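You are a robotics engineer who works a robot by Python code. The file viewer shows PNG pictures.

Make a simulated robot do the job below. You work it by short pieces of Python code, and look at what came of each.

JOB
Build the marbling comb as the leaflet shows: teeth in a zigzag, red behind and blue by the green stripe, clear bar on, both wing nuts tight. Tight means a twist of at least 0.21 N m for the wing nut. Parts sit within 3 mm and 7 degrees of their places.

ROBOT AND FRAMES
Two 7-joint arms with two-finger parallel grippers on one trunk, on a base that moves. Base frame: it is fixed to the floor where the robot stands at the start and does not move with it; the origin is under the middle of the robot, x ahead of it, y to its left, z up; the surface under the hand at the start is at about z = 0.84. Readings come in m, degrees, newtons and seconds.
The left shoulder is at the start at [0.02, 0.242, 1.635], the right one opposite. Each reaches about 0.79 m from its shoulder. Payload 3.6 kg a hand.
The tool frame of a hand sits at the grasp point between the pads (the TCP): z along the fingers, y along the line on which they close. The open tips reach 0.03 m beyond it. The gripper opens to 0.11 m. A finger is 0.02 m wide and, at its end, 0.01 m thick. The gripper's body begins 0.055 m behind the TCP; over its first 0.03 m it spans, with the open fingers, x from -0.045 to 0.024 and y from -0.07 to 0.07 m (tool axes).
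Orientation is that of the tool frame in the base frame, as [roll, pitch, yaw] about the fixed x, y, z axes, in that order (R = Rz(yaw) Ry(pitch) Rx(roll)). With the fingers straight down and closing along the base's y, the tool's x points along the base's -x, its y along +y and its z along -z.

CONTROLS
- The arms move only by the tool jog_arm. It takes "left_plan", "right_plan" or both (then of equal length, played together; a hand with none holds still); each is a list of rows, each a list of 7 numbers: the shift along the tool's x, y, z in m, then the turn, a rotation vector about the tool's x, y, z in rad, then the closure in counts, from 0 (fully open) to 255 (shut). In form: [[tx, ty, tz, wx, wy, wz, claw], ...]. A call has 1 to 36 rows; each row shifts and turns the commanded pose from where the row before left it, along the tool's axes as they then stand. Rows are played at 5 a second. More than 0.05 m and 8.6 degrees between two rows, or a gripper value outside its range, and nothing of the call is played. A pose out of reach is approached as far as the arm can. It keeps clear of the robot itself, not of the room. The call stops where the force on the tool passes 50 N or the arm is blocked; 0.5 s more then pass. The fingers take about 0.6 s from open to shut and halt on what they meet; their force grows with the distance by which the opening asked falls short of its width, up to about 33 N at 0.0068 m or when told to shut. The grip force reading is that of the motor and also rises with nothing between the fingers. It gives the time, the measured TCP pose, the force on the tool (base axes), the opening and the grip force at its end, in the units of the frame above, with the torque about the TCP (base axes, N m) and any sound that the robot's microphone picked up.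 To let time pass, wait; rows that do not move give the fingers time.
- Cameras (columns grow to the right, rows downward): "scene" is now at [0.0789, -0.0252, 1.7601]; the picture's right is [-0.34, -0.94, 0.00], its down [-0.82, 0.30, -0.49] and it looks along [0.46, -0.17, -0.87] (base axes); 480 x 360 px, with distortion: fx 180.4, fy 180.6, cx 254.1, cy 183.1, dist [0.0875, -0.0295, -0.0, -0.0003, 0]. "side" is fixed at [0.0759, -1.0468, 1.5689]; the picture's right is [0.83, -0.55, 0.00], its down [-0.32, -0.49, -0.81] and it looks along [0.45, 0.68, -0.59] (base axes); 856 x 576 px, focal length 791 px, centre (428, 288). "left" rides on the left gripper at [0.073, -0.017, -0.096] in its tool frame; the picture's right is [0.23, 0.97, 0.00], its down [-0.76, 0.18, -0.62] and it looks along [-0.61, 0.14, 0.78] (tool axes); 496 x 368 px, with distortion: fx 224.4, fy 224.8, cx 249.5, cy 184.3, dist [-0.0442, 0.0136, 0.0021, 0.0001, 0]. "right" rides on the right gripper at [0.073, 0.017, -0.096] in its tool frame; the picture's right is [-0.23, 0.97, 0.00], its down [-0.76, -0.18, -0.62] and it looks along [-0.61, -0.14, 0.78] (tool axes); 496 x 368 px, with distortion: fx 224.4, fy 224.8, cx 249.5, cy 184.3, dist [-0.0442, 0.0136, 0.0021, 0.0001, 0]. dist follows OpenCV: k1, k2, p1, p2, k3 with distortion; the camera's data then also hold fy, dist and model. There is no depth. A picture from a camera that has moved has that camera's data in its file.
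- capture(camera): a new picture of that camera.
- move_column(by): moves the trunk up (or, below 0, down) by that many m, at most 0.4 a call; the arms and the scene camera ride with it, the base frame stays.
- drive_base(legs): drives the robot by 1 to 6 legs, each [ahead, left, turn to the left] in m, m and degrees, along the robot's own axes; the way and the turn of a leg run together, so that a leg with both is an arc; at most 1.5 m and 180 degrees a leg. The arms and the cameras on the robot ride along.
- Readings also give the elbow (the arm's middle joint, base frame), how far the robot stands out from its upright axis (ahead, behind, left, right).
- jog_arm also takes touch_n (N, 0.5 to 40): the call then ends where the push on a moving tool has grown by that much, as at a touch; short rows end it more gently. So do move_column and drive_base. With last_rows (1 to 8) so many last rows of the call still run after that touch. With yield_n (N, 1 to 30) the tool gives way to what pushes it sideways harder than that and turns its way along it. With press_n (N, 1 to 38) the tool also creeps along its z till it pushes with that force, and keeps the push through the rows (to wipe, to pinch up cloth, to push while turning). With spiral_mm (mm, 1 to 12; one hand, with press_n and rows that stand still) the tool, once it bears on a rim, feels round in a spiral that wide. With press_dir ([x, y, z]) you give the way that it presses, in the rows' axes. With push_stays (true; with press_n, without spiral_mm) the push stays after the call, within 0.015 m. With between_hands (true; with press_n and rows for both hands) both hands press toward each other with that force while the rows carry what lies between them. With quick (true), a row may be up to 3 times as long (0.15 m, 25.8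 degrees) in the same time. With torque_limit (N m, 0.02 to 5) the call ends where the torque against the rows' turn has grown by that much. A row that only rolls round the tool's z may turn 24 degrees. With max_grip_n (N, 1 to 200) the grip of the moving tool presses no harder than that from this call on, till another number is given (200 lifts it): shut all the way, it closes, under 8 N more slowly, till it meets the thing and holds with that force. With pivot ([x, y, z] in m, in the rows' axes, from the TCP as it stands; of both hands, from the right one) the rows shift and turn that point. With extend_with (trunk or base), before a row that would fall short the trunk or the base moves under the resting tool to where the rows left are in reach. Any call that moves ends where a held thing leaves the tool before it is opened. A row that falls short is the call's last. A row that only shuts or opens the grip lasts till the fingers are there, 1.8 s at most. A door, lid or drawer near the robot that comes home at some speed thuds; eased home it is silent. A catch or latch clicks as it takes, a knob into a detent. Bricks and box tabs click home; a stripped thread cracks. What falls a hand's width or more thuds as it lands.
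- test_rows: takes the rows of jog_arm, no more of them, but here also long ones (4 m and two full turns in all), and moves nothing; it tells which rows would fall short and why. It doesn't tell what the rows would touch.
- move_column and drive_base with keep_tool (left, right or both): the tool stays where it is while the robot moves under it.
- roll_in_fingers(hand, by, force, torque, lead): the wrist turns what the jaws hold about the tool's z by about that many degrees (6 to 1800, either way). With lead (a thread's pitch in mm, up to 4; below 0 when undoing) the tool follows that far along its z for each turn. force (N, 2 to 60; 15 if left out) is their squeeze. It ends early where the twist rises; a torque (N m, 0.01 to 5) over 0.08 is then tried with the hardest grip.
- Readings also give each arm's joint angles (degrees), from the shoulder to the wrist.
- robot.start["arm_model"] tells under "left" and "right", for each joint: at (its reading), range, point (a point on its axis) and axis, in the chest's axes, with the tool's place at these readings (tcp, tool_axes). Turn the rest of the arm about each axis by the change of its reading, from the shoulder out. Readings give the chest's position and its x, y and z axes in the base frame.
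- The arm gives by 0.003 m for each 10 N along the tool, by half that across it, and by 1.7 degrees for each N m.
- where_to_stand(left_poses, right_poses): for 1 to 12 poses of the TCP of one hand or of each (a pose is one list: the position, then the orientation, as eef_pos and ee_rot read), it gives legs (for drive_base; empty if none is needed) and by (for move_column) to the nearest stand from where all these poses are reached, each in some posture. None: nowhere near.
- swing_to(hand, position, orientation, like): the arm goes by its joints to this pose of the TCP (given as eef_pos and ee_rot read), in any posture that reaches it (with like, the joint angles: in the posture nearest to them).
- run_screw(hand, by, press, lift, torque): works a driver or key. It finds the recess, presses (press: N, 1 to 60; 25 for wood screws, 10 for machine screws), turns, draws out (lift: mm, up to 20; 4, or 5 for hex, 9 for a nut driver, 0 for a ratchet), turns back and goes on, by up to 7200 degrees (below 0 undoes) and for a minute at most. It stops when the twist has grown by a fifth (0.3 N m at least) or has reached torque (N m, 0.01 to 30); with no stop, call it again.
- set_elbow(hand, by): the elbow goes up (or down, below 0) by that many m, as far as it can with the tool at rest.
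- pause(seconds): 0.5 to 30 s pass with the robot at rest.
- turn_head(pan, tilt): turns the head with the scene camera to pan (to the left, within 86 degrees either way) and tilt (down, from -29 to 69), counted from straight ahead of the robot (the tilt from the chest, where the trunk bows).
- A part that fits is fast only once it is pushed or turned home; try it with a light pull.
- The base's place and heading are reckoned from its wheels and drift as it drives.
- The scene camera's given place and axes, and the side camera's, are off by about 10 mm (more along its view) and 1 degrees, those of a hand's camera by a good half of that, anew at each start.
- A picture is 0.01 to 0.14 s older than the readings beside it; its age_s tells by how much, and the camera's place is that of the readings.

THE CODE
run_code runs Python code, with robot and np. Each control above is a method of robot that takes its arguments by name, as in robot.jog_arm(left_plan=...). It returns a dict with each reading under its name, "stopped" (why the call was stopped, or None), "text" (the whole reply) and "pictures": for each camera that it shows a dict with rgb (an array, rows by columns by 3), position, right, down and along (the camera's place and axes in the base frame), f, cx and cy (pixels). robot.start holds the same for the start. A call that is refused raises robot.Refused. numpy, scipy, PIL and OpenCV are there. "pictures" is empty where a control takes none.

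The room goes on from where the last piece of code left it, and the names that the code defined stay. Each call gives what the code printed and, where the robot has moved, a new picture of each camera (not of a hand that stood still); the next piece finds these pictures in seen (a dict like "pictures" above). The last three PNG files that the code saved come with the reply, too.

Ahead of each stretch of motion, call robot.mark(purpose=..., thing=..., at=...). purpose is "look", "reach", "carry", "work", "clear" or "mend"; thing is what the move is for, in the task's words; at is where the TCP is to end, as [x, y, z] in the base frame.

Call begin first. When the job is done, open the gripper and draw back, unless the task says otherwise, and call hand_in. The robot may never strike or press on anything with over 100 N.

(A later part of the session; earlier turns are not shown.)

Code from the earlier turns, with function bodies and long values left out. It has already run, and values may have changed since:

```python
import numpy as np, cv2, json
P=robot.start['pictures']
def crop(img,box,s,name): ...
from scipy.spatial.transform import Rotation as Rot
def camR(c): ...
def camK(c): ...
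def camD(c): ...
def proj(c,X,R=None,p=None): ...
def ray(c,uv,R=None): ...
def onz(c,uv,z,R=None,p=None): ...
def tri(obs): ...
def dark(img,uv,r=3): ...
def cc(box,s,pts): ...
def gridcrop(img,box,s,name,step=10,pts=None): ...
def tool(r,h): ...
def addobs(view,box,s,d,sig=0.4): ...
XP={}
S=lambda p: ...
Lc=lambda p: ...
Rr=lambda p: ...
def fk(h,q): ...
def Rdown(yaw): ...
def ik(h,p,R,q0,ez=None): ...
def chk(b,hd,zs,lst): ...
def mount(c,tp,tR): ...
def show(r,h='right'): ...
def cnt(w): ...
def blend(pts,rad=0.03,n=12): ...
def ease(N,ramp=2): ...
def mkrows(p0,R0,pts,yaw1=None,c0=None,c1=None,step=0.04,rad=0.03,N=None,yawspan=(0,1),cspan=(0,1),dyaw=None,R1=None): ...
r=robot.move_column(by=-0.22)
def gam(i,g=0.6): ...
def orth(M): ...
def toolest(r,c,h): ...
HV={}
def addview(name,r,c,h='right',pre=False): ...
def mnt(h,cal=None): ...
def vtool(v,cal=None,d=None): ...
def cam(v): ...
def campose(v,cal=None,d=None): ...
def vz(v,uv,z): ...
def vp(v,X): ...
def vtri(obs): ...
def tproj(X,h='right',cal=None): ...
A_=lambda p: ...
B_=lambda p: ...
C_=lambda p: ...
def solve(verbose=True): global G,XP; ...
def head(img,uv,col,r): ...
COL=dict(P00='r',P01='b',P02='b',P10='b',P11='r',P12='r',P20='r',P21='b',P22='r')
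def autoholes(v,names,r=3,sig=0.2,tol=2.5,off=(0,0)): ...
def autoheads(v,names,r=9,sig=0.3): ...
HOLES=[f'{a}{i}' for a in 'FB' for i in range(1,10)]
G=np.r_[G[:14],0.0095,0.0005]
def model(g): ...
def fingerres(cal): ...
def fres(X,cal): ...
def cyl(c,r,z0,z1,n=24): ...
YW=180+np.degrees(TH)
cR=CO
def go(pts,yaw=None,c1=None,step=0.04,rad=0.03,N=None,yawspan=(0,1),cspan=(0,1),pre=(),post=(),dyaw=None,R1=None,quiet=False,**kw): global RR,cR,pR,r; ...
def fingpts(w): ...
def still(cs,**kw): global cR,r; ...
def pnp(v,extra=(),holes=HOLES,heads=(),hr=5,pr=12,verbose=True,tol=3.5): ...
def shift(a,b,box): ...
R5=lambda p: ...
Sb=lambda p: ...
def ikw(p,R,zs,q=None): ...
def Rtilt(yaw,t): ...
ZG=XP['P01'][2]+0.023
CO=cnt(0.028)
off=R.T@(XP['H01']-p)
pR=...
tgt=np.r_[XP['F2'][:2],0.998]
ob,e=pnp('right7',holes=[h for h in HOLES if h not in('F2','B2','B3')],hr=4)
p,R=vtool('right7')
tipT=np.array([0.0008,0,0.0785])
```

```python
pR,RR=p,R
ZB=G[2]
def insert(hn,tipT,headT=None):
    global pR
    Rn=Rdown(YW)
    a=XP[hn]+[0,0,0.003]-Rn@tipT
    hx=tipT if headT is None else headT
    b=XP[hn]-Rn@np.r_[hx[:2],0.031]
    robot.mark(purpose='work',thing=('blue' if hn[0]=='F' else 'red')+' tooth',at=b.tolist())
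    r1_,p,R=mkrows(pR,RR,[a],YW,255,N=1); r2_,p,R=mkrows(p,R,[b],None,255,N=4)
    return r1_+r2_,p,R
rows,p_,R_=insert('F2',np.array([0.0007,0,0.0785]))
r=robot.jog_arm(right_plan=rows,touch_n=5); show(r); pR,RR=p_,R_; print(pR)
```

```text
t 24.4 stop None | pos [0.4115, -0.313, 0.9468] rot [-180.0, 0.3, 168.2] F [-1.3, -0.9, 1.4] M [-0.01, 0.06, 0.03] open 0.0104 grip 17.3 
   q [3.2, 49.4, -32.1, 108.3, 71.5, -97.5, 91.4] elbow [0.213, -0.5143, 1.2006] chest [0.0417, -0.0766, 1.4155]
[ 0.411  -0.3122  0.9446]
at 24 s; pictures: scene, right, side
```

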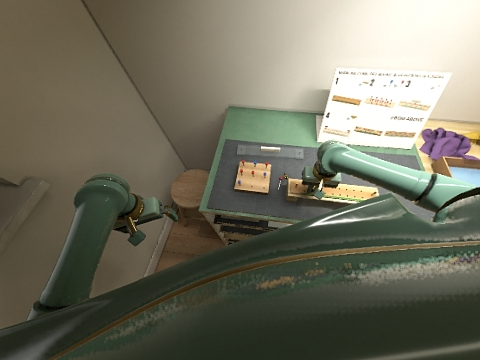

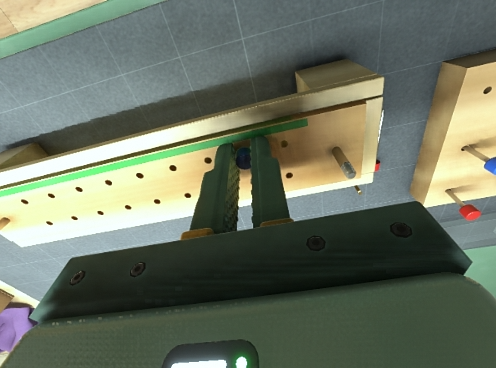

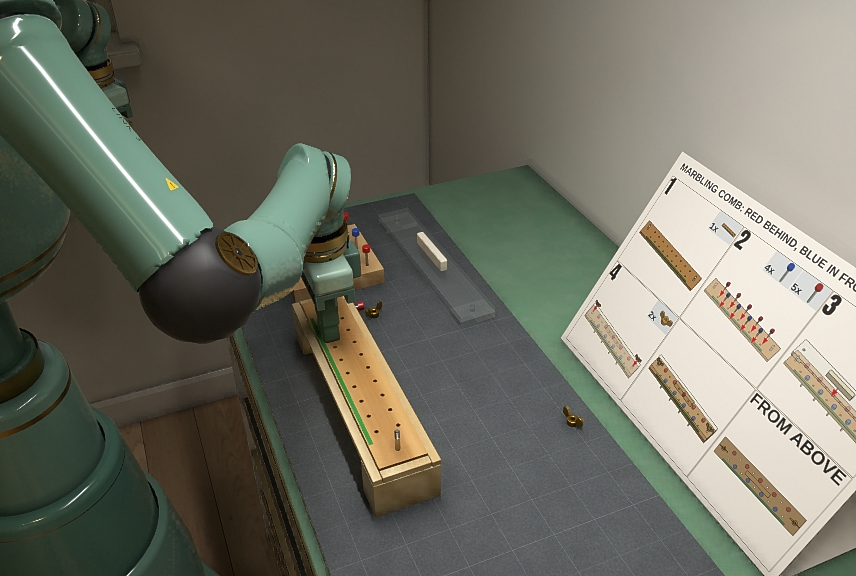

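```python
robot.mark(purpose='clear',thing='blue tooth',at=pR.tolist())
still([CO,CO])
c=robot.capture(camera='right')['pictures']['right']; addview('right8',r,c)
ob,e=pnp('right8',holes=['F1','F4','F5','F6','F7','F8','B4','B5','B6','B7','B8','B9'],hr=6)
p,R=vtool('right8'); print(p,pR)
u=head(c['rgb'],vp('right8',XP['F2']+[0,0,0.004])[0],'b',16); print(u,vp('right8',np.array([XP['F2']+[0,0,z] for z in (0.004,0.006,0.009)])))
gridcrop(gam(c['rgb'],0.6),(205,105,290,200),9,'a.png',pts=vp('right8',cyl(XP['F2'],0.006,0,0.008,16)))
```

```text
t 25.1 stop None | pos [0.4118, -0.313, 0.9468] rot [-180.0, 0.2, 168.2] F [-0.5, -1.1, 1.2] M [-0.02, 0.04, 0.0] open 0.0273 grip 0.0 
   q [3.3, 49.3, -32.1, 108.2, 71.6, -97.6, 91.4] elbow [0.213, -0.5143, 1.2006] chest [0.0417, -0.0766, 1.4155]
right8 n 10 rms 0.04 d [-0.77  0.79 -1.45  0.01  0.01  0.03]
[ 0.4112 -0.3119  0.9443] [ 0.411  -0.3122  0.9446]
[243.9112 154.4297] [[243.7375 154.5389]
 [243.7019 156.1511]
 [243.6472 158.6373]]
at 25 s; pictures: scene, right, side, a.png
```

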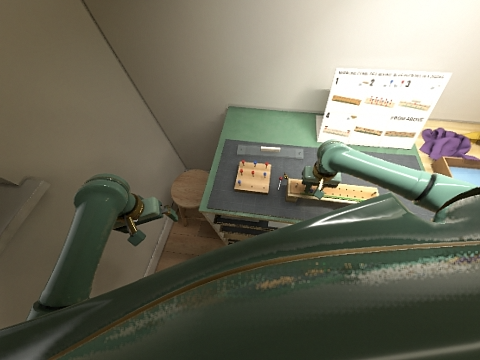

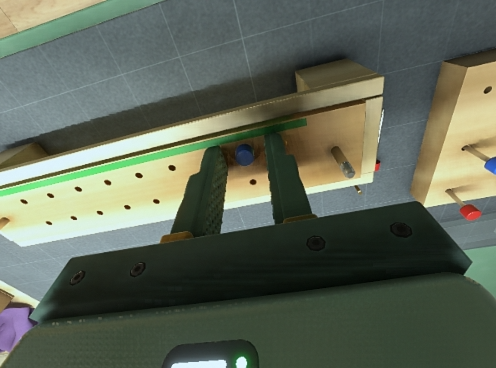

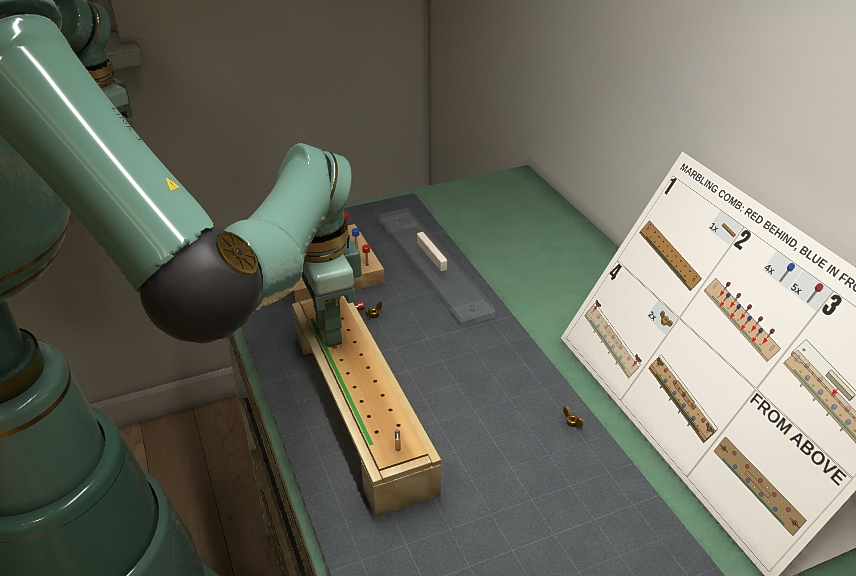

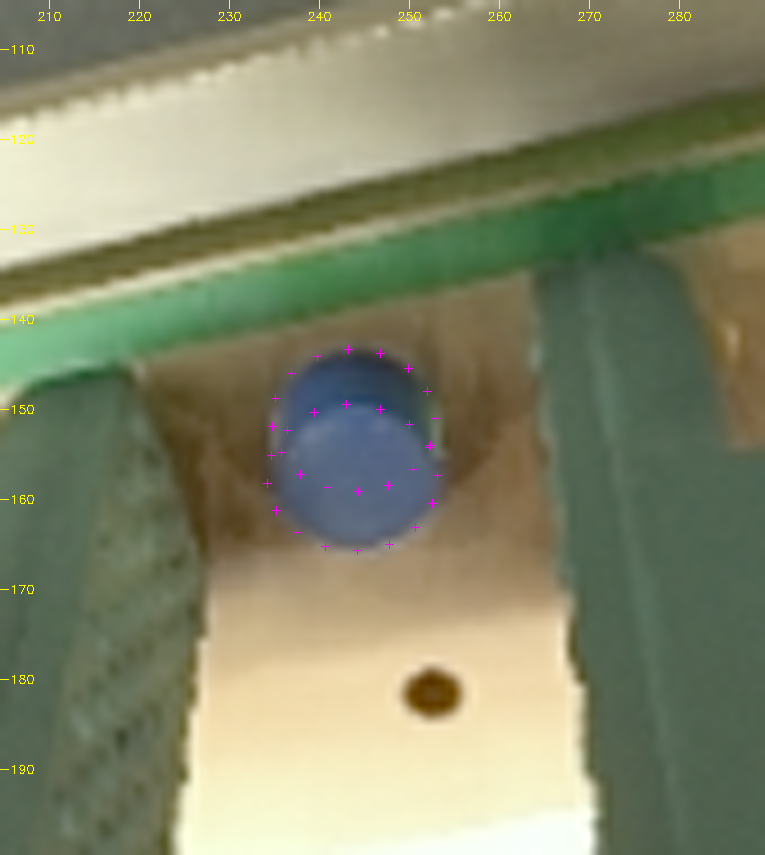

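```python
pR=p.copy()
def flow(pts,rad,yaw=None,c0=None,c1=None,vmax=0.042,v0=0.010,a0=0.5,v1=0.005,a1=0.9,yawspan=(0,1),cspan=(0,0.5),R1=None,dyaw=None):
    path=blend([pR]+list(pts),rad); d=np.r_[0,np.cumsum(np.linalg.norm(np.diff(path,axis=0),axis=1))]; L=d[-1]
    if dyaw is not None: rv=np.array([0,0,np.radians(dyaw)])
    elif R1 is not None: rv=Rot.from_matrix(R1@RR.T).as_rotvec()
    elif yaw is not None: rv=Rot.from_matrix(Rdown(yaw)@RR.T).as_rotvec()
    else: rv=np.zeros(3)
    s=np.linspace(0,L,600); v=np.minimum(vmax,np.minimum(v0+a0*s,v1+a1*(L-s)))
    sm=lambda x:x*x*(3-2*x)*0.5+x*0.5
    fy=sm(np.clip((s/L-yawspan[0])/(yawspan[1]-yawspan[0]),0,1)); dang=np.gradient(fy,s)*np.linalg.norm(rv)
    v=np.minimum(v,np.radians(8.0)/np.maximum(dang,1e-6))
    T=np.r_[0,np.cumsum(np.diff(s)/((v[1:]+v[:-1])/2))]; n=int(np.ceil(T[-1])); ss=np.interp(np.arange(1,n+1)/n*T[-1],T,s)
    c0=cR if c0 is None else c0; c1=c0 if c1 is None else c1
    rows=[];p,R=pR.copy(),RR
    for x in ss:
        q=np.array([np.interp(x,d,path[:,k]) for k in range(3)]); Rn=Rot.from_rotvec(rv*np.interp(x,s,fy)).as_matrix()@RR
        c=c0+(c1-c0)*np.clip((x/L-cspan[0])/(cspan[1]-cspan[0]),0,1)
        rows.append([float(w) for w in [*(R.T@(q-p)),*Rot.from_matrix(R.T@Rn).as_rotvec(),c]]); p,R=q,Rn
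    return rows,p,R
def play(rows,p,R,hold=0,**kw):
    global pR,RR,cR,r
    rows=rows+[[0]*6+[rows[-1][6]]]*hold
    r=robot.jog_arm(right_plan=rows,**kw); pR,RR,cR=np.array(p),R,rows[-1][6]; show(r); print('   cmd',pR,len(rows),'rows')
    if 'heard' in r['text']: print([l for l in r['text'].split('\n') if 'heard' in l])
    return r
NV=[10]
def look(**kw):
    c=robot.capture(camera='right')['pictures']['right']; NV[0]+=1; v=f'right{NV[0]}'; addview(v,r,c)
    w=HV[v]; w['p']=(w['p']+2*pR)/3 if r['stopped'] is None else w['p']
    if kw: pnp(v,**kw)
    return v
INBLOCK=['P02','P10','P11','P12','P20','P21','P22']; FILLED=['F2']
def hidden(v,X,w):
    q=vp(v,X)[0]; g=lambda s:tproj(np.array([[x,s*(w/2+o),z] for x in(-.011,.011) for o,z in((0,.031),(0.012,.031),(0.017,.01),(0,-.06),(0.018,-.06))]))
    for s in(1,-1):
        if cv2.pointPolygonTest(cv2.convexHull(g(s).astype(np.float32)),tuple(map(float,q)),True)>-6: return True
    return q[1]>257-(q[0]-70)*0.162-8
def blocklook(w=0.028):
    v=look(); hs=['H'+n[1:] for n in COL if n not in INBLOCK]
    pnp(v,holes=[h for h in hs if not hidden(v,XP[h],w)],heads=[n for n in INBLOCK if not hidden(v,XP[n],w-0.004)],pr=18,hr=6); print([n for n,_ in HV[v]['ob']]); return v
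def boardlook(w=0.0104,skip=(),hr=4):
    v=look(); pnp(v,holes=[h for h in HOLES if h not in FILLED and h not in skip and not hidden(v,XP[h],w)],hr=hr); return v
def reach(pn):
    tgt=np.r_[XP['H'+pn[1:]][:2],ZG]+BIAS_B
    robot.mark(purpose='reach',thing=('red' if COL[pn]=='r' else 'blue')+' tooth',at=tgt.tolist())
    play(*flow([np.r_[pR[:2],0.995],np.r_[tgt[:2],0.995],tgt],[0.03,0.04],YW,CO,CO,v0=0.012,a0=0.9),hold=1)
def pick(pn,hn):
    global pR,TIPT,HEADT
    v=blocklook(); p,R=vtool(v); H=XP['H'+pn[1:]]; want=np.r_[H[:2],ZG]; err=want-p; print('grasp err mm',(err*1e3).round(1))
    assert np.abs(err).max()<0.003 and len(HV[v]['ob'])>=2
    pR=p.copy(); sh=err if np.abs(err).max()>0.0006 else np.zeros(3)
    play([[*(RR.T@sh),0,0,0,255]],p+sh,RR,max_grip_n=20)
    assert 0.009<r['right_opening']<0.0125
    TIPT=np.r_[(RR.T@(H-pR))[0],0,pR[2]-0.8508]; HEADT=np.r_[(RR.T@(XP[pn]-pR))[0],0,pR[2]-XP[pn][2]]; print(TIPT,HEADT)
    INBLOCK.remove(pn)
    tgt=np.r_[XP[hn][:2],1.002]+BIAS_H
    robot.mark(purpose='carry',thing=('red' if COL[pn]=='r' else 'blue')+' tooth',at=tgt.tolist())
    play(*flow([np.r_[pR[:2],1.04],np.r_[tgt[:2],1.04],tgt],[0.04,0.03],YW,vmax=0.038,v0=0.007,a0=0.3),hold=1)
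def hover(hn):
    v=boardlook(skip=[hn]); p,R=vtool(v); print('actual',p,'cmd',pR,'hole in tool',R.T@(XP[hn]-p))
    gridcrop(gam(cam(v)['rgb'],0.8),(220,105,275,175),11,'a.png',pts=np.vstack([vp(v,cyl(XP[hn],0.0025,0,0,8)),tproj(TIPT+[0.0004,0,0])]))
    return v
BIAS_B=np.zeros(3); BIAS_H=np.zeros(3)
reach('P11'); pick('P11','B3'); v=hover('B3')
```

```text
t 27.5 stop None | pos [0.5186, -0.0981, 0.9308] rot [-180.0, 0.2, 168.2] F [-0.2, -0.1, 0.2] M [0.0, 0.03, -0.03] open 0.0273 grip 0.1 
   q [35.7, 13.3, -47.3, 66.6, 64.8, -102.0, 93.0] elbow [0.3227, -0.3078, 1.1721] chest [0.0419, -0.0765, 1.416]
   cmd [ 0.5183 -0.097   0.9295] 11 rows
right11 n 7 rms 0.31 d [ 1.07 -0.76 -0.34 -0.    0.03  0.04]
['H00', 'H01', 'P02', 'P11', 'P12', 'P21', 'P22']
grasp err mm [-1.5  1.4  0.1]
t 28.7 stop None | pos [0.5187, -0.0975, 0.9312] rot [-179.9, 0.2, 168.2] F [-0.4, 0.9, -0.4] M [0.0, 0.0, 0.0] open 0.0107 grip 16.7 
   q [35.7, 13.2, -47.3, 66.8, 64.8, -102.3, 93.3] elbow [0.3208, -0.3007, 1.1718] chest [0.042, -0.0765, 1.416]
   cmd [ 0.5183 -0.097   0.9295] 1 rows
[-0.      0.      0.0787] [0.0006 0.     0.023 ]
t 32.3 stop None | pos [0.4284, -0.342, 1.0032] rot [179.9, 0.3, 168.2] F [-0.2, -0.6, 0.2] M [-0.01, -0.02, 0.0] open 0.0106 grip 17.6 
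   q [0.3, 52.8, -19.8, 113.8, 82.4, -108.0, 91.8] elbow [0.2114, -0.5314, 1.2163] chest [0.0419, -0.0768, 1.4153]
   cmd [ 0.4306 -0.3428  1.002 ] 16 rows
right12 n 16 rms 0.06 d [-1.39  0.61 -0.38 -0.01  0.02  0.12]
actual [ 0.4287 -0.3419  1.0017] cmd [ 0.4306 -0.3428  1.002 ] hole in tool [-0.0017 -0.0006  0.088 ]
at 32 s; pictures: scene, right, side, a.png
```

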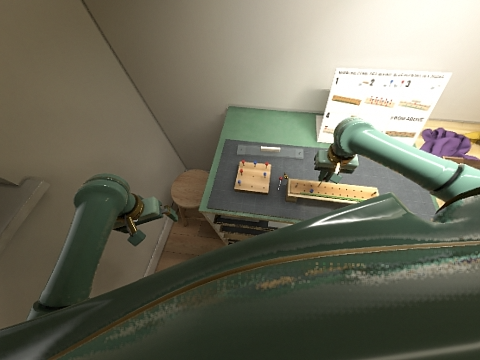

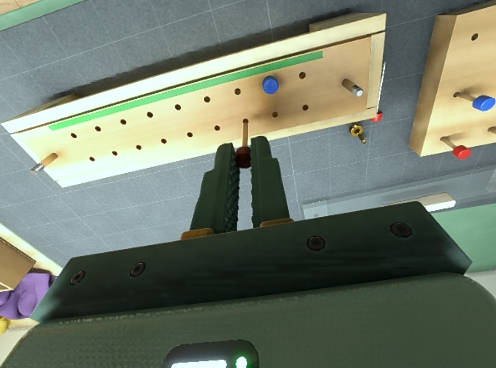

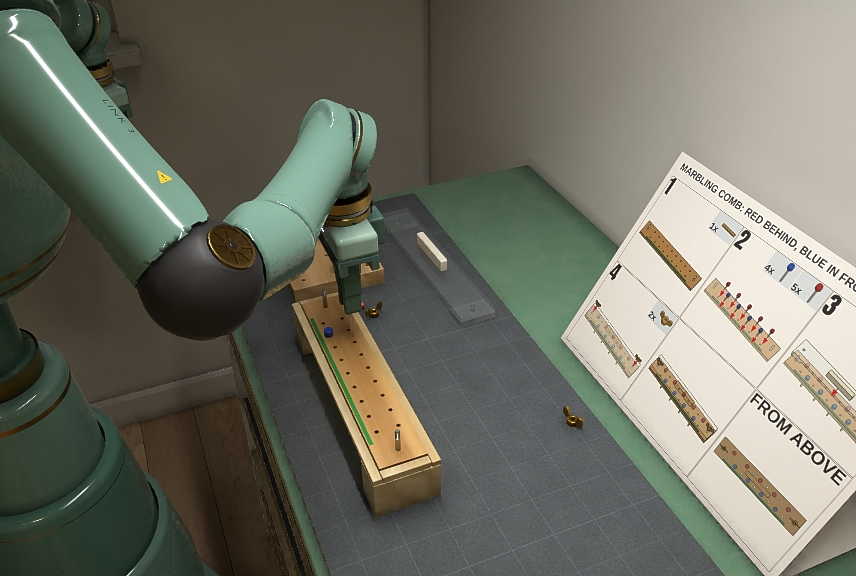

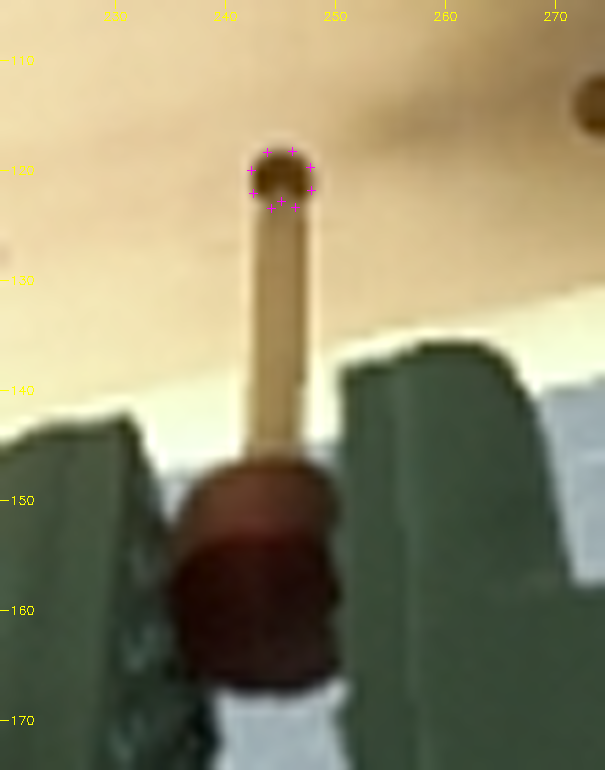

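```python
def place(v,hn,tx,hx):
    global pR,RR
    pR=vtool(v)[0].copy()
    tz=TIPT[2]; a=XP[hn]+[0,0,0.003]-RR@[tx,0,tz]; b=XP[hn]-RR@[hx,0,0.031]
    nm=('blue' if hn[0]=='F' else 'red')+' tooth'
    robot.mark(purpose='work',thing=nm,at=b.tolist())
    r1_,p,R=mkrows(pR,RR,[a],None,255,N=1); r2_,p,R=mkrows(p,R,[b],None,255,N=3)
    play(r1_+r2_,p,R,touch_n=5)
    assert r['stopped'] is None
    robot.mark(purpose='clear',thing=nm,at=b.tolist())
    still([CO]); FILLED.append(hn)
    v=boardlook(0.028,hr=6); p,R=vtool(v); print('err',((p-pR)*1e3).round(1)); pR=p.copy()
    u=head(cam(v)['rgb'],vp(v,XP[hn]+[0,0,0.004])[0],'b' if hn[0]=='F' else 'r',16); print('seat px (0 = seated, +0.8/mm)',u-vp(v,XP[hn]+[0,0,0.004])[0] if u is not None else None)
RR=Rdown(168.05)
place(v,'B3',0.0013,0.0012)
def pick(pn,hn):
    global pR,TIPT,HEADT
    v=blocklook(); p,R=vtool(v); H=XP['H'+pn[1:]]; want=np.r_[H[:2],ZG]; err=want-p; print('grasp err mm',(err*1e3).round(1))
    assert np.abs(err).max()<0.003 and len(HV[v]['ob'])>=2
    pR=p.copy(); sh=err if np.abs(err).max()>0.0008 else np.zeros(3)
    play([[*(RR.T@sh),0,0,0,255]],p+sh,RR,max_grip_n=20)
    assert 0.009<r['right_opening']<0.0125
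    TIPT=np.r_[(RR.T@(H-pR))[0],0,pR[2]-0.8508]; HEADT=np.r_[(RR.T@(XP[pn]-pR))[0],0,pR[2]-XP[pn][2]]; print(TIPT,HEADT)
    INBLOCK.remove(pn)
    tgt=np.r_[XP[hn][:2],1.005]-RR@[0.0006,0,0]
    robot.mark(purpose='carry',thing=('red' if COL[pn]=='r' else 'blue')+' tooth',at=tgt.tolist())
    play(*flow([np.r_[pR[:2],1.04],np.r_[tgt[:2],1.04],tgt],[0.04,0.03],YW,vmax=0.042,v0=0.007,a0=0.35),hold=1)
def hover(hn):
    v=boardlook(skip=[hn]); p,R=vtool(v); print('actual',p,'cmd',pR,'hole in tool',R.T@(XP[hn]-p))
    print('tip row for x=0,1,2 mm',tproj(np.array([[x,0,TIPT[2]] for x in(0,.001,.002)])).round(1).tolist(),'head far edge',tproj(np.array([[x-.006,0,HEADT[2]-.004] for x in(0,.001,.002)]))[:,1].round(1))
    gridcrop(gam(cam(v)['rgb'],0.8),(220,105,275,175),12,'a.png',step=5,pts=np.vstack([vp(v,cyl(XP[hn],0.0025,0,0,4))]))
    return v
reach('P10'); pick('P10','F4'); v=hover('F4')
```

```text
t 35.1 stop None | pos [0.4304, -0.3431, 0.946] rot [-180.0, 0.3, 168.3] F [0.5, -0.1, 0.4] M [0.01, -0.01, -0.04] open 0.0106 grip 17.5 
   q [-0.7, 46.4, -21.1, 104.2, 72.5, -100.2, 82.5] elbow [0.1991, -0.512, 1.1904] chest [0.042, -0.0769, 1.4132]
   cmd [ 0.4318 -0.3431  0.9446] 4 rows
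t 35.6 stop None | pos [0.4306, -0.343, 0.946] rot [-180.0, 0.3, 168.3] F [0.0, -0.2, 0.9] M [0.02, 0.0, 0.03] open 0.0277 grip 0.0 
   q [-0.6, 46.3, -21.2, 104.1, 72.6, -100.3, 82.5] elbow [0.1991, -0.512, 1.1904] chest [0.0419, -0.0769, 1.4132]
right13 n 14 rms 0.15 d [-0.32  0.03 -0.22  0.06  0.    0.06]
err [-0.5 -0.  -0.2]
seat px (0 = seated, +0.8/mm) [ 0.3279 -0.4556]
t 38.0 stop None | pos [0.5087, -0.146, 0.9314] rot [-179.7, -0.1, 168.8] F [-0.9, -0.4, 0.3] M [0.0, -0.01, 0.04] open 0.0277 grip 0.1 
   q [28.7, 18.3, -40.0, 75.8, 64.6, -106.9, 91.1] elbow [0.3003, -0.3396, 1.1562] chest [0.0428, -0.0762, 1.415]
   cmd [ 0.5083 -0.1461  0.9295] 11 rows
right14 n 8 rms 0.22 d [ 1.18  0.52 -0.05 -0.   -0.01  0.01]
['H00', 'H01', 'H11', 'P02', 'P12', 'P20', 'P21', 'P22']
grasp err mm [-1.3 -0.6 -0.2]
t 39.3 stop None | pos [0.5087, -0.1464, 0.9316] rot [-179.7, -0.1, 168.7] F [1.1, -0.1, 0.0] M [-0.02, -0.06, 0.03] open 0.0106 grip 17.3 
   q [28.4, 18.4, -40.0, 76.2, 64.6, -107.0, 91.3] elbow [0.2993, -0.3399, 1.1596] chest [0.0428, -0.0763, 1.415]
   cmd [ 0.5083 -0.1461  0.9295] 1 rows
[0.     0.     0.0787] [0.0003 0.     0.023 ]
t 42.3 stop None | pos [0.4007, -0.3636, 1.0074] rot [179.9, -0.1, 168.8] F [-0.3, 1.2, 0.2] M [0.05, -0.03, 0.0] open 0.0106 grip 18.1 
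   q [-11.4, 50.6, -7.9, 118.7, 82.0, -111.1, 88.8] elbow [0.1691, -0.5392, 1.2119] chest [0.0427, -0.0766, 1.4145]
   cmd [ 0.4006 -0.3633  1.005 ] 14 rows
right15 n 13 rms 0.06 d [-0.89  0.59 -0.46 -0.    0.01  0.05]
actual [ 0.3998 -0.3628  1.0049] cmd [ 0.4006 -0.3633  1.005 ] hole in tool [-0.0004 -0.0005  0.0912]
tip row for x=0,1,2 mm [[245.2, 123.2], [245.0, 122.1], [244.7, 121.0]] head far edge [169.6 168.3 167.1]
at 42 s; pictures: scene, right, side, a.png
```

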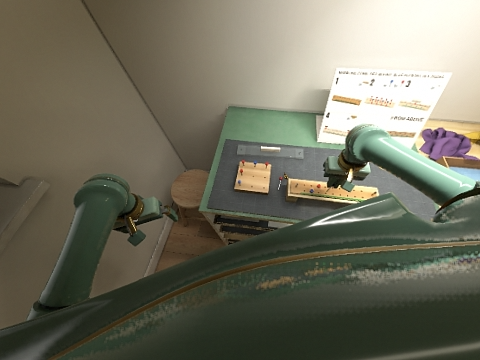

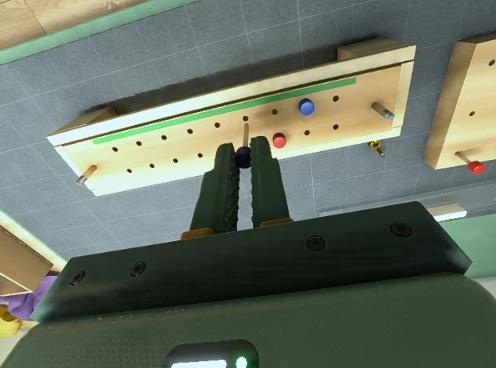

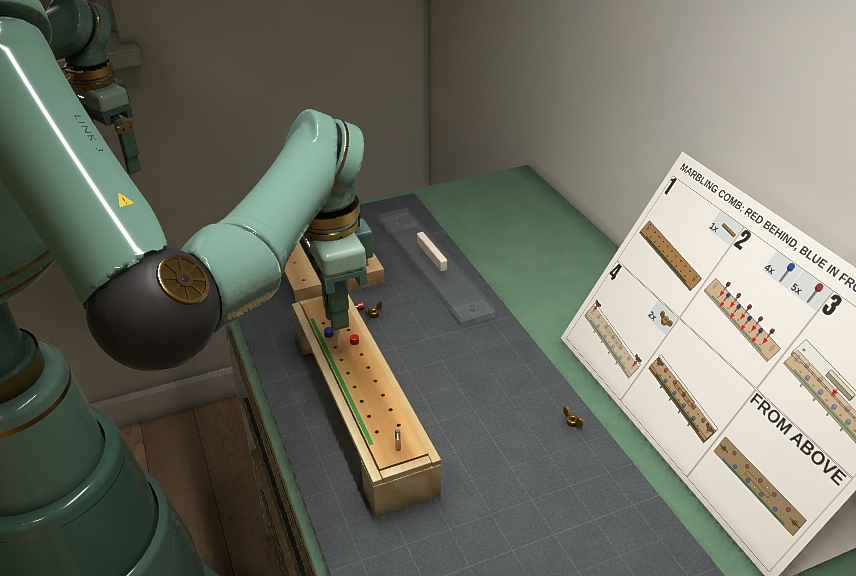

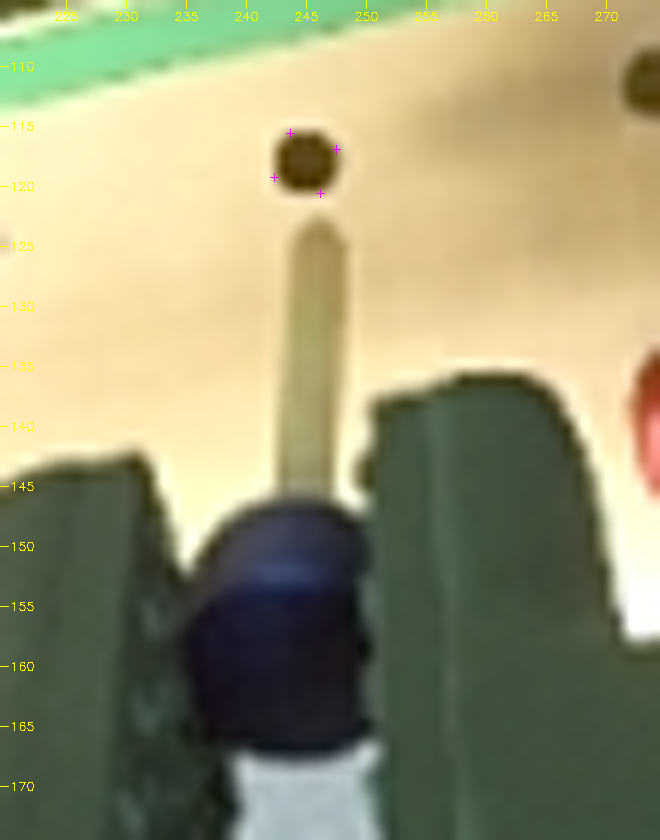

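```python
def tool_onz(uv,z):
    mp,mR=mnt('right'); d=ray(P['right'],uv,mR)[0]; return mp+d*(z-mp[2])/d[2]
def place(v,hn,tipuv,headrow):
    global pR,RR
    pR=vtool(v)[0].copy()
    tp=tool_onz(tipuv,TIPT[2]); hx=tool_onz((244.5,headrow),HEADT[2]-0.004)[0]+0.006; print('tip',tp,'hx',hx)
    a=XP[hn]+[0,0,0.003]-RR@tp; b=XP[hn]-RR@[0.75*hx+0.25*tp[0],0.25*tp[1],0.031]
    nm=('blue' if hn[0]=='F' else 'red')+' tooth'
    robot.mark(purpose='work',thing=nm,at=b.tolist())
    r1_,p,R=mkrows(pR,RR,[a],None,255,N=1); r2_,p,R=mkrows(p,R,[b],None,255,N=3)
    play(r1_+r2_,p,R,touch_n=5)
    assert r['stopped'] is None
    robot.mark(purpose='clear',thing=nm,at=b.tolist())
    still([CO]); FILLED.append(hn)
    v=boardlook(0.028,hr=6); p,R=vtool(v); print('err',((p-pR)*1e3).round(1)); pR=p.copy()
    u=head(cam(v)['rgb'],vp(v,XP[hn]+[0,0,0.004])[0],'b' if hn[0]=='F' else 'r',16); print('seat px (0 = seated, +0.8/mm)',u-vp(v,XP[hn]+[0,0,0.004])[0] if u is not None else None)
place(v,'F4',(246.2,122.6),167.8)
BIAS_B=np.array([-0.0011,0,0])
reach('P20'); pick('P20','B5'); v=hover('B5')
```

```text
tip [0.0003 0.0009 0.0787] hx 0.0016936535261589478
t 45.2 stop None | pos [0.4015, -0.3639, 0.9463] rot [179.9, 0.3, 169.0] F [-0.4, 0.8, -0.3] M [-0.05, -0.02, 0.01] open 0.0105 grip 17.5 
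   q [-11.6, 43.4, -10.2, 108.9, 70.2, -102.2, 78.0] elbow [0.1537, -0.5152, 1.1834] chest [0.0419, -0.0767, 1.4164]
   cmd [ 0.4013 -0.3637  0.9446] 4 rows
t 45.8 stop None | pos [0.4018, -0.364, 0.9468] rot [179.9, 0.3, 169.0] F [0.5, 0.3, -0.1] M [0.04, -0.01, 0.0] open 0.0277 grip 0.0 
   q [-11.5, 43.4, -10.1, 108.9, 70.3, -102.3, 78.1] elbow [0.1537, -0.5152, 1.1834] chest [0.0418, -0.0767, 1.4164]
right16 n 10 rms 0.08 d [-0.45 -0.37  0.03  0.06 -0.   -0.08]
err [-0.2 -0.3  0.5]
seat px (0 = seated, +0.8/mm) [-1.04    0.5857]
t 48.5 stop None | pos [0.5552, -0.1567, 0.9314] rot [179.9, 0.2, 169.1] F [-0.7, -0.9, 0.3] M [-0.04, -0.02, 0.04] open 0.0277 grip 0.0 
   q [33.7, 14.4, -34.2, 63.0, 60.5, -102.9, 80.1] elbow [0.3176, -0.3156, 1.1706] chest [0.0419, -0.0765, 1.4161]
   cmd [ 0.5564 -0.1561  0.9295] 12 rows
right17 n 5 rms 0.35 d [ 0.14 -0.26 -0.58 -0.   -0.   -0.01]
['H10', 'H11', 'P12', 'P20', 'P22']
grasp err mm [1.2 0.3 0.2]
t 49.6 stop None | pos [0.5573, -0.1559, 0.9303] rot [180.0, 0.0, 169.0] F [-0.5, -0.6, 1.1] M [0.01, 0.06, 0.0] open 0.0106 grip 16.5 
   q [34.1, 14.2, -34.2, 62.2, 60.5, -102.7, 79.7] elbow [0.3217, -0.3163, 1.1702] chest [0.0418, -0.0765, 1.4161]
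   cmd [ 0.5575 -0.1561  0.9295] 1 rows
[-0.      0.      0.0787] [0.0004 0.     0.023 ]
t 52.8 stop None | pos [0.4221, -0.3956, 1.0054] rot [179.9, 0.1, 168.8] F [0.0, 0.2, -0.3] M [-0.03, 0.0, -0.04] open 0.0105 grip 17.6 
   q [-11.6, 42.9, 2.7, 113.2, 82.6, -118.4, 79.9] elbow [0.158, -0.5147, 1.1879] chest [0.042, -0.0765, 1.4141]
   cmd [ 0.4209 -0.394   1.005 ] 15 rows
right18 n 14 rms 0.04 d [-0.08 -0.   -0.83  0.    0.    0.02]
actual [ 0.421  -0.3944  1.0041] cmd [ 0.4209 -0.394   1.005 ] hole in tool [0.001  0.0002 0.0905]
tip row for x=0,1,2 mm [[245.2, 123.2], [245.0, 122.1], [244.7, 121.0]] head far edge [169.6 168.3 167. ]
at 53 s; pictures: scene, right, side, a.png
```

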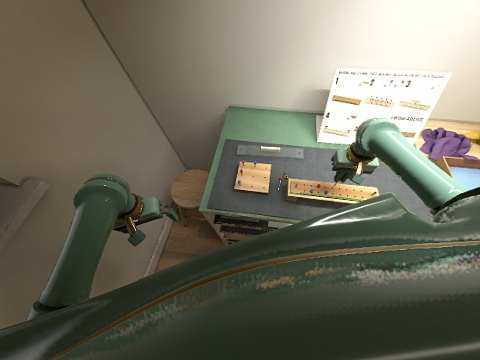

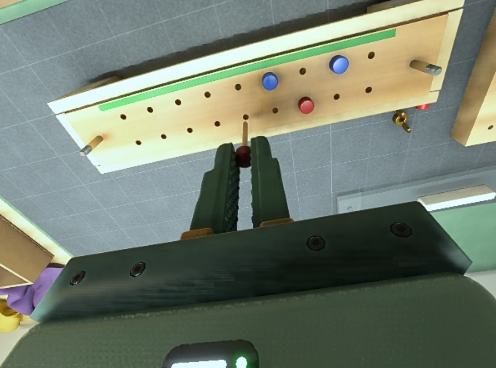

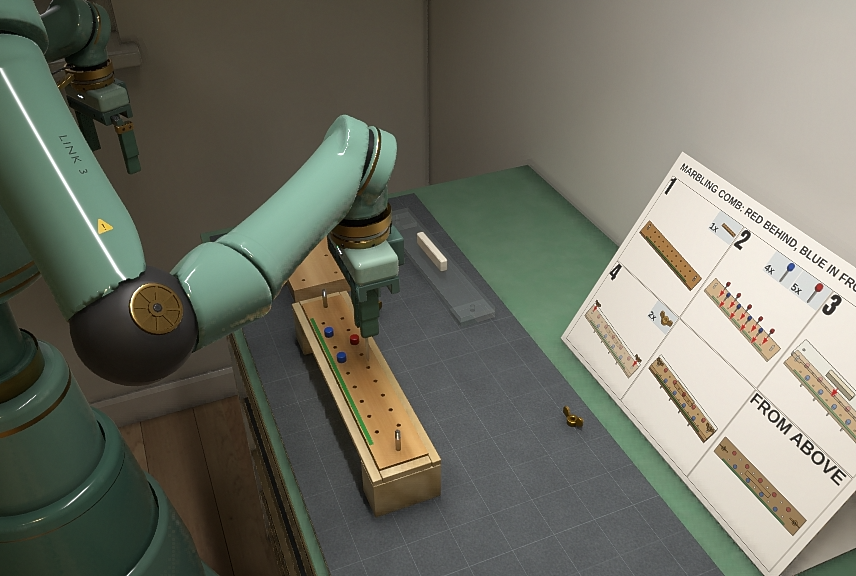

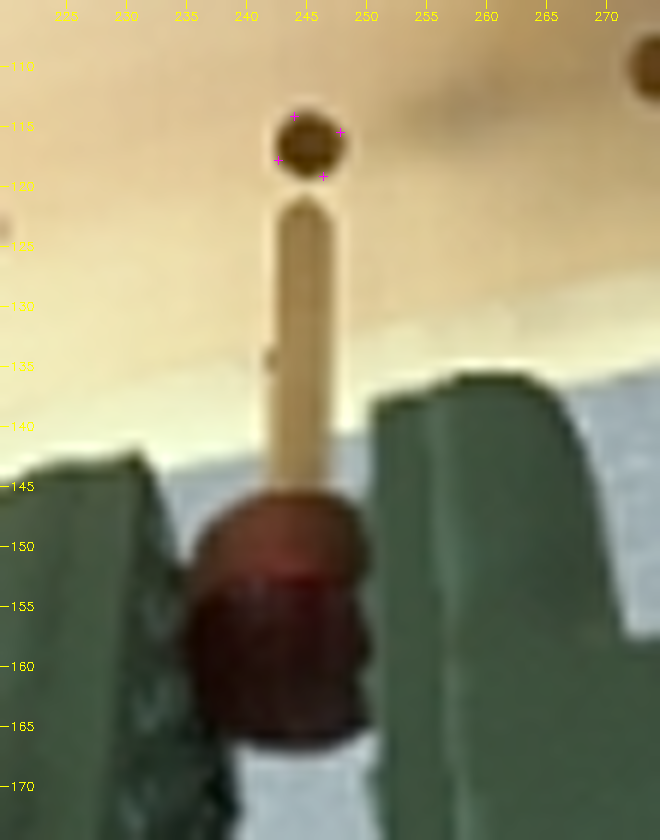

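```python
place(v,'B5',(244.8,121.2),167.4)
BIAS_B=np.array([-0.0003,0,0])
reach('P02'); pick('P02','F6'); v=hover('F6')
```

```text
tip [0.0018 0.0001 0.0787] hx 0.0019694017778449594
t 55.6 stop None | pos [0.4224, -0.3951, 0.9475] rot [179.9, 0.1, 168.8] F [-2.2, 0.9, 0.2] M [0.02, 0.04, 0.0] open 0.0105 grip 18.2 
   q [-10.8, 36.9, 0.3, 103.8, 70.8, -108.4, 68.9] elbow [0.1523, -0.493, 1.1625] chest [0.0419, -0.0762, 1.414]
   cmd [ 0.4221 -0.3943  0.9446] 4 rows
t 56.0 stop None | pos [0.4228, -0.3953, 0.9472] rot [179.9, 0.1, 168.8] F [-0.1, -0.2, 0.1] M [-0.02, -0.02, 0.02] open 0.0274 grip 0.0 
   q [-10.7, 36.8, 0.3, 103.7, 70.7, -108.4, 68.9] elbow [0.1548, -0.4905, 1.1636] chest [0.0422, -0.0764, 1.414]
right19 n 11 rms 0.06 d [-0.24  0.14 -0.13  0.01  0.    0.05]
err [ 0.3 -0.3  0.5]
seat px (0 = seated, +0.8/mm) [0.2484 0.4992]
t 58.9 stop None | pos [0.4779, -0.0371, 0.9312] rot [-180.0, 0.1, 168.9] F [-0.7, 0.4, 0.3] M [0.0, -0.01, -0.01] open 0.0274 grip 0.1 
   q [29.9, 2.0, -39.8, 67.5, 54.1, -108.6, 96.3] elbow [0.2859, -0.2516, 1.1505] chest [0.0425, -0.0757, 1.4158]
   cmd [ 0.4788 -0.0379  0.9295] 14 rows
right20 n 4 rms 0.22 d [-0.26  0.62  0.21  0.03  0.04 -0.03]
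['H00', 'H01', 'H10', 'P02']
grasp err mm [ 0.7 -0.8 -0.6]
t 60.3 stop None | pos [0.4788, -0.038, 0.9316] rot [180.0, 0.0, 168.8] F [0.1, -0.7, 4.1] M [0.03, 0.03, -0.01] open 0.0107 grip 17.6 
   q [30.0, 1.9, -39.8, 67.2, 54.0, -108.4, 96.2] elbow [0.2859, -0.2516, 1.1505] chest [0.0425, -0.0757, 1.4158]
   cmd [ 0.4791 -0.0379  0.9295] 1 rows
[-0.      0.      0.0787] [0.0012 0.     0.023 ]
t 64.2 stop None | pos [0.3912, -0.4164, 1.0061] rot [180.0, 0.3, 169.0] F [0.2, 0.5, -0.4] M [0.0, 0.06, 0.02] open 0.0107 grip 17.7 
   q [-21.6, 45.8, 7.7, 117.5, 81.6, -112.3, 77.1] elbow [0.1291, -0.5402, 1.2066] chest [0.0422, -0.0762, 1.4161]
   cmd [ 0.3902 -0.4144  1.005 ] 18 rows
right21 n 11 rms 0.05 d [-0.66  0.35 -0.67  0.02  0.01 -0.04]
actual [ 0.3898 -0.4145  1.0043] cmd [ 0.3902 -0.4144  1.005 ] hole in tool [0.0005 0.0002 0.0906]
tip row for x=0,1,2 mm [[245.2, 123.2], [245.0, 122.1], [244.7, 121.0]] head far edge [169.6 168.3 167.1]
at 64 s; pictures: scene, right, side, a.png
```

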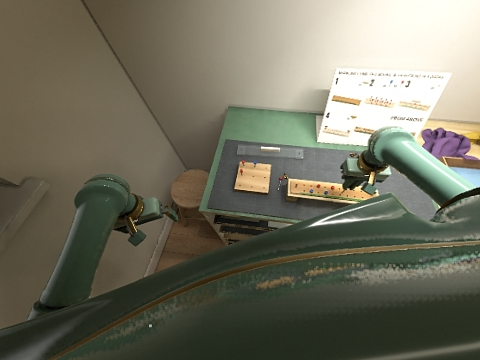

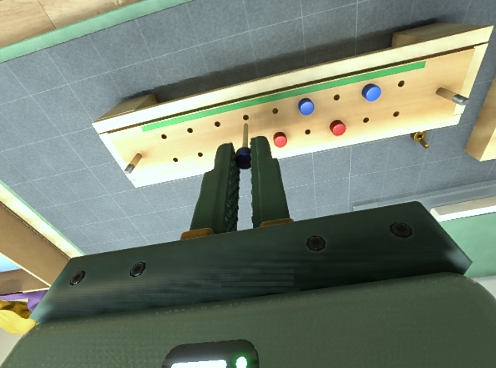

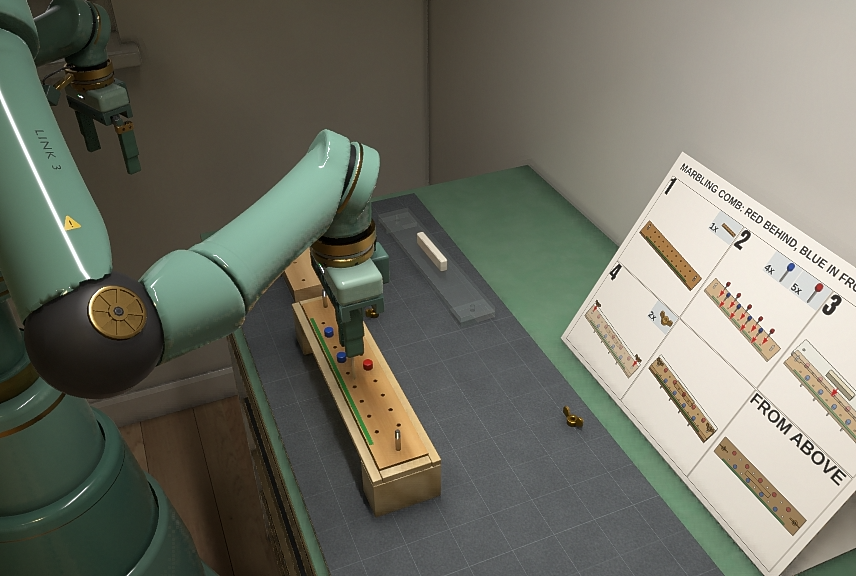

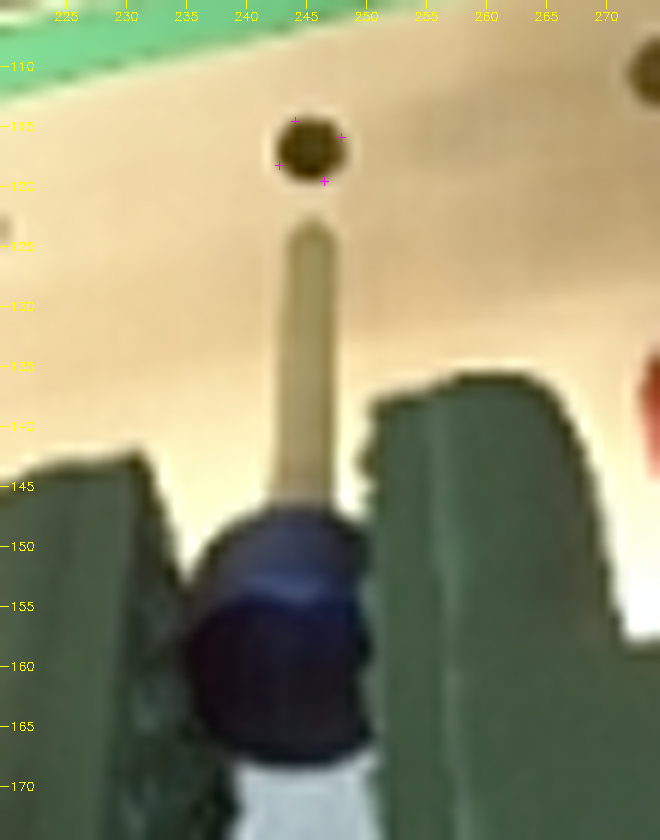

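```python
place(v,'F6',(245.5,122.8),168.7)
BIAS_B=np.array([0.0,0,-0.0003])
reach('P12'); pick('P12','B7'); v=hover('B7')
```

```text
tip [0.0003 0.0003 0.0787] hx 0.001032614792395534
t 67.6 stop None | pos [0.3916, -0.4158, 0.9468] rot [180.0, 0.0, 169.0] F [-0.3, 0.1, 0.2] M [0.04, 0.0, -0.01] open 0.0107 grip 17.6 
   q [-19.2, 39.4, 3.9, 108.0, 70.9, -104.1, 67.2] elbow [0.1199, -0.513, 1.1807] chest [0.0419, -0.0764, 1.4144]
   cmd [ 0.3904 -0.4145  0.9446] 4 rows
t 68.1 stop None | pos [0.3919, -0.4159, 0.9465] rot [180.0, 0.0, 169.0] F [-0.6, 0.0, 0.2] M [0.0, 0.0, -0.01] open 0.0276 grip 0.1 
   q [-19.1, 39.4, 3.8, 107.8, 70.8, -104.0, 67.1] elbow [0.1199, -0.513, 1.1807] chest [0.042, -0.0764, 1.4144]
right22 n 8 rms 0.19 d [ 0.31  0.08 -0.15 -0.    0.   -0.02]
err [ 0.7 -0.2  0. ]
seat px (0 = seated, +0.8/mm) [-0.8317  0.3285]
t 71.3 stop None | pos [0.5284, -0.0483, 0.9308] rot [-179.9, 0.0, 169.1] F [0.2, -0.4, 0.2] M [0.0, -0.03, 0.02] open 0.0276 grip 0.0 
   q [37.9, 1.2, -39.1, 54.0, 54.6, -101.4, 87.5] elbow [0.3189, -0.2411, 1.1757] chest [0.0422, -0.0759, 1.414]
   cmd [ 0.5282 -0.0479  0.9292] 15 rows
right23 n 8 rms 0.15 d [-0.37  0.59 -0.17  0.03  0.02  0.  ]
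['H00', 'H01', 'H02', 'H10', 'H11', 'H20', 'P12', 'P22']
grasp err mm [ 0.2 -0.7  0.4]
t 72.6 stop None | pos [0.5281, -0.0488, 0.9308] rot [-179.9, 0.1, 169.1] F [-0.3, 0.2, 0.0] M [0.01, 0.04, 0.01] open 0.0109 grip 17.5 
   q [37.8, 1.3, -39.1, 54.3, 54.4, -101.4, 87.6] elbow [0.3165, -0.2418, 1.1746] chest [0.042, -0.0761, 1.414]
   cmd [ 0.528  -0.0472  0.9292] 1 rows
[-0.0003  0.      0.0784] [-0.0014  0.      0.0226]
t 76.4 stop None | pos [0.411, -0.4479, 1.0066] rot [-179.9, 0.0, 169.1] F [0.5, 0.2, -0.3] M [0.0, 0.02, 0.0] open 0.0109 grip 18.1 
   q [-17.6, 39.7, 15.0, 111.3, 83.1, -119.9, 69.6] elbow [0.1277, -0.5159, 1.1832] chest [0.0419, -0.0764, 1.4144]
   cmd [ 0.4105 -0.4451  1.005 ] 18 rows
right24 n 12 rms 0.05 d [-0.21 -1.12 -0.24 -0.01  0.01 -0.03]
actual [ 0.4103 -0.4467  1.0049] cmd [ 0.4105 -0.4451  1.005 ] hole in tool [0.0007 0.0018 0.0913]
tip row for x=0,1,2 mm [[245.2, 123.4], [244.9, 122.3], [244.7, 121.2]] head far edge [169.9 168.6 167.4]
at 76 s; pictures: scene, right, side, a.png
```

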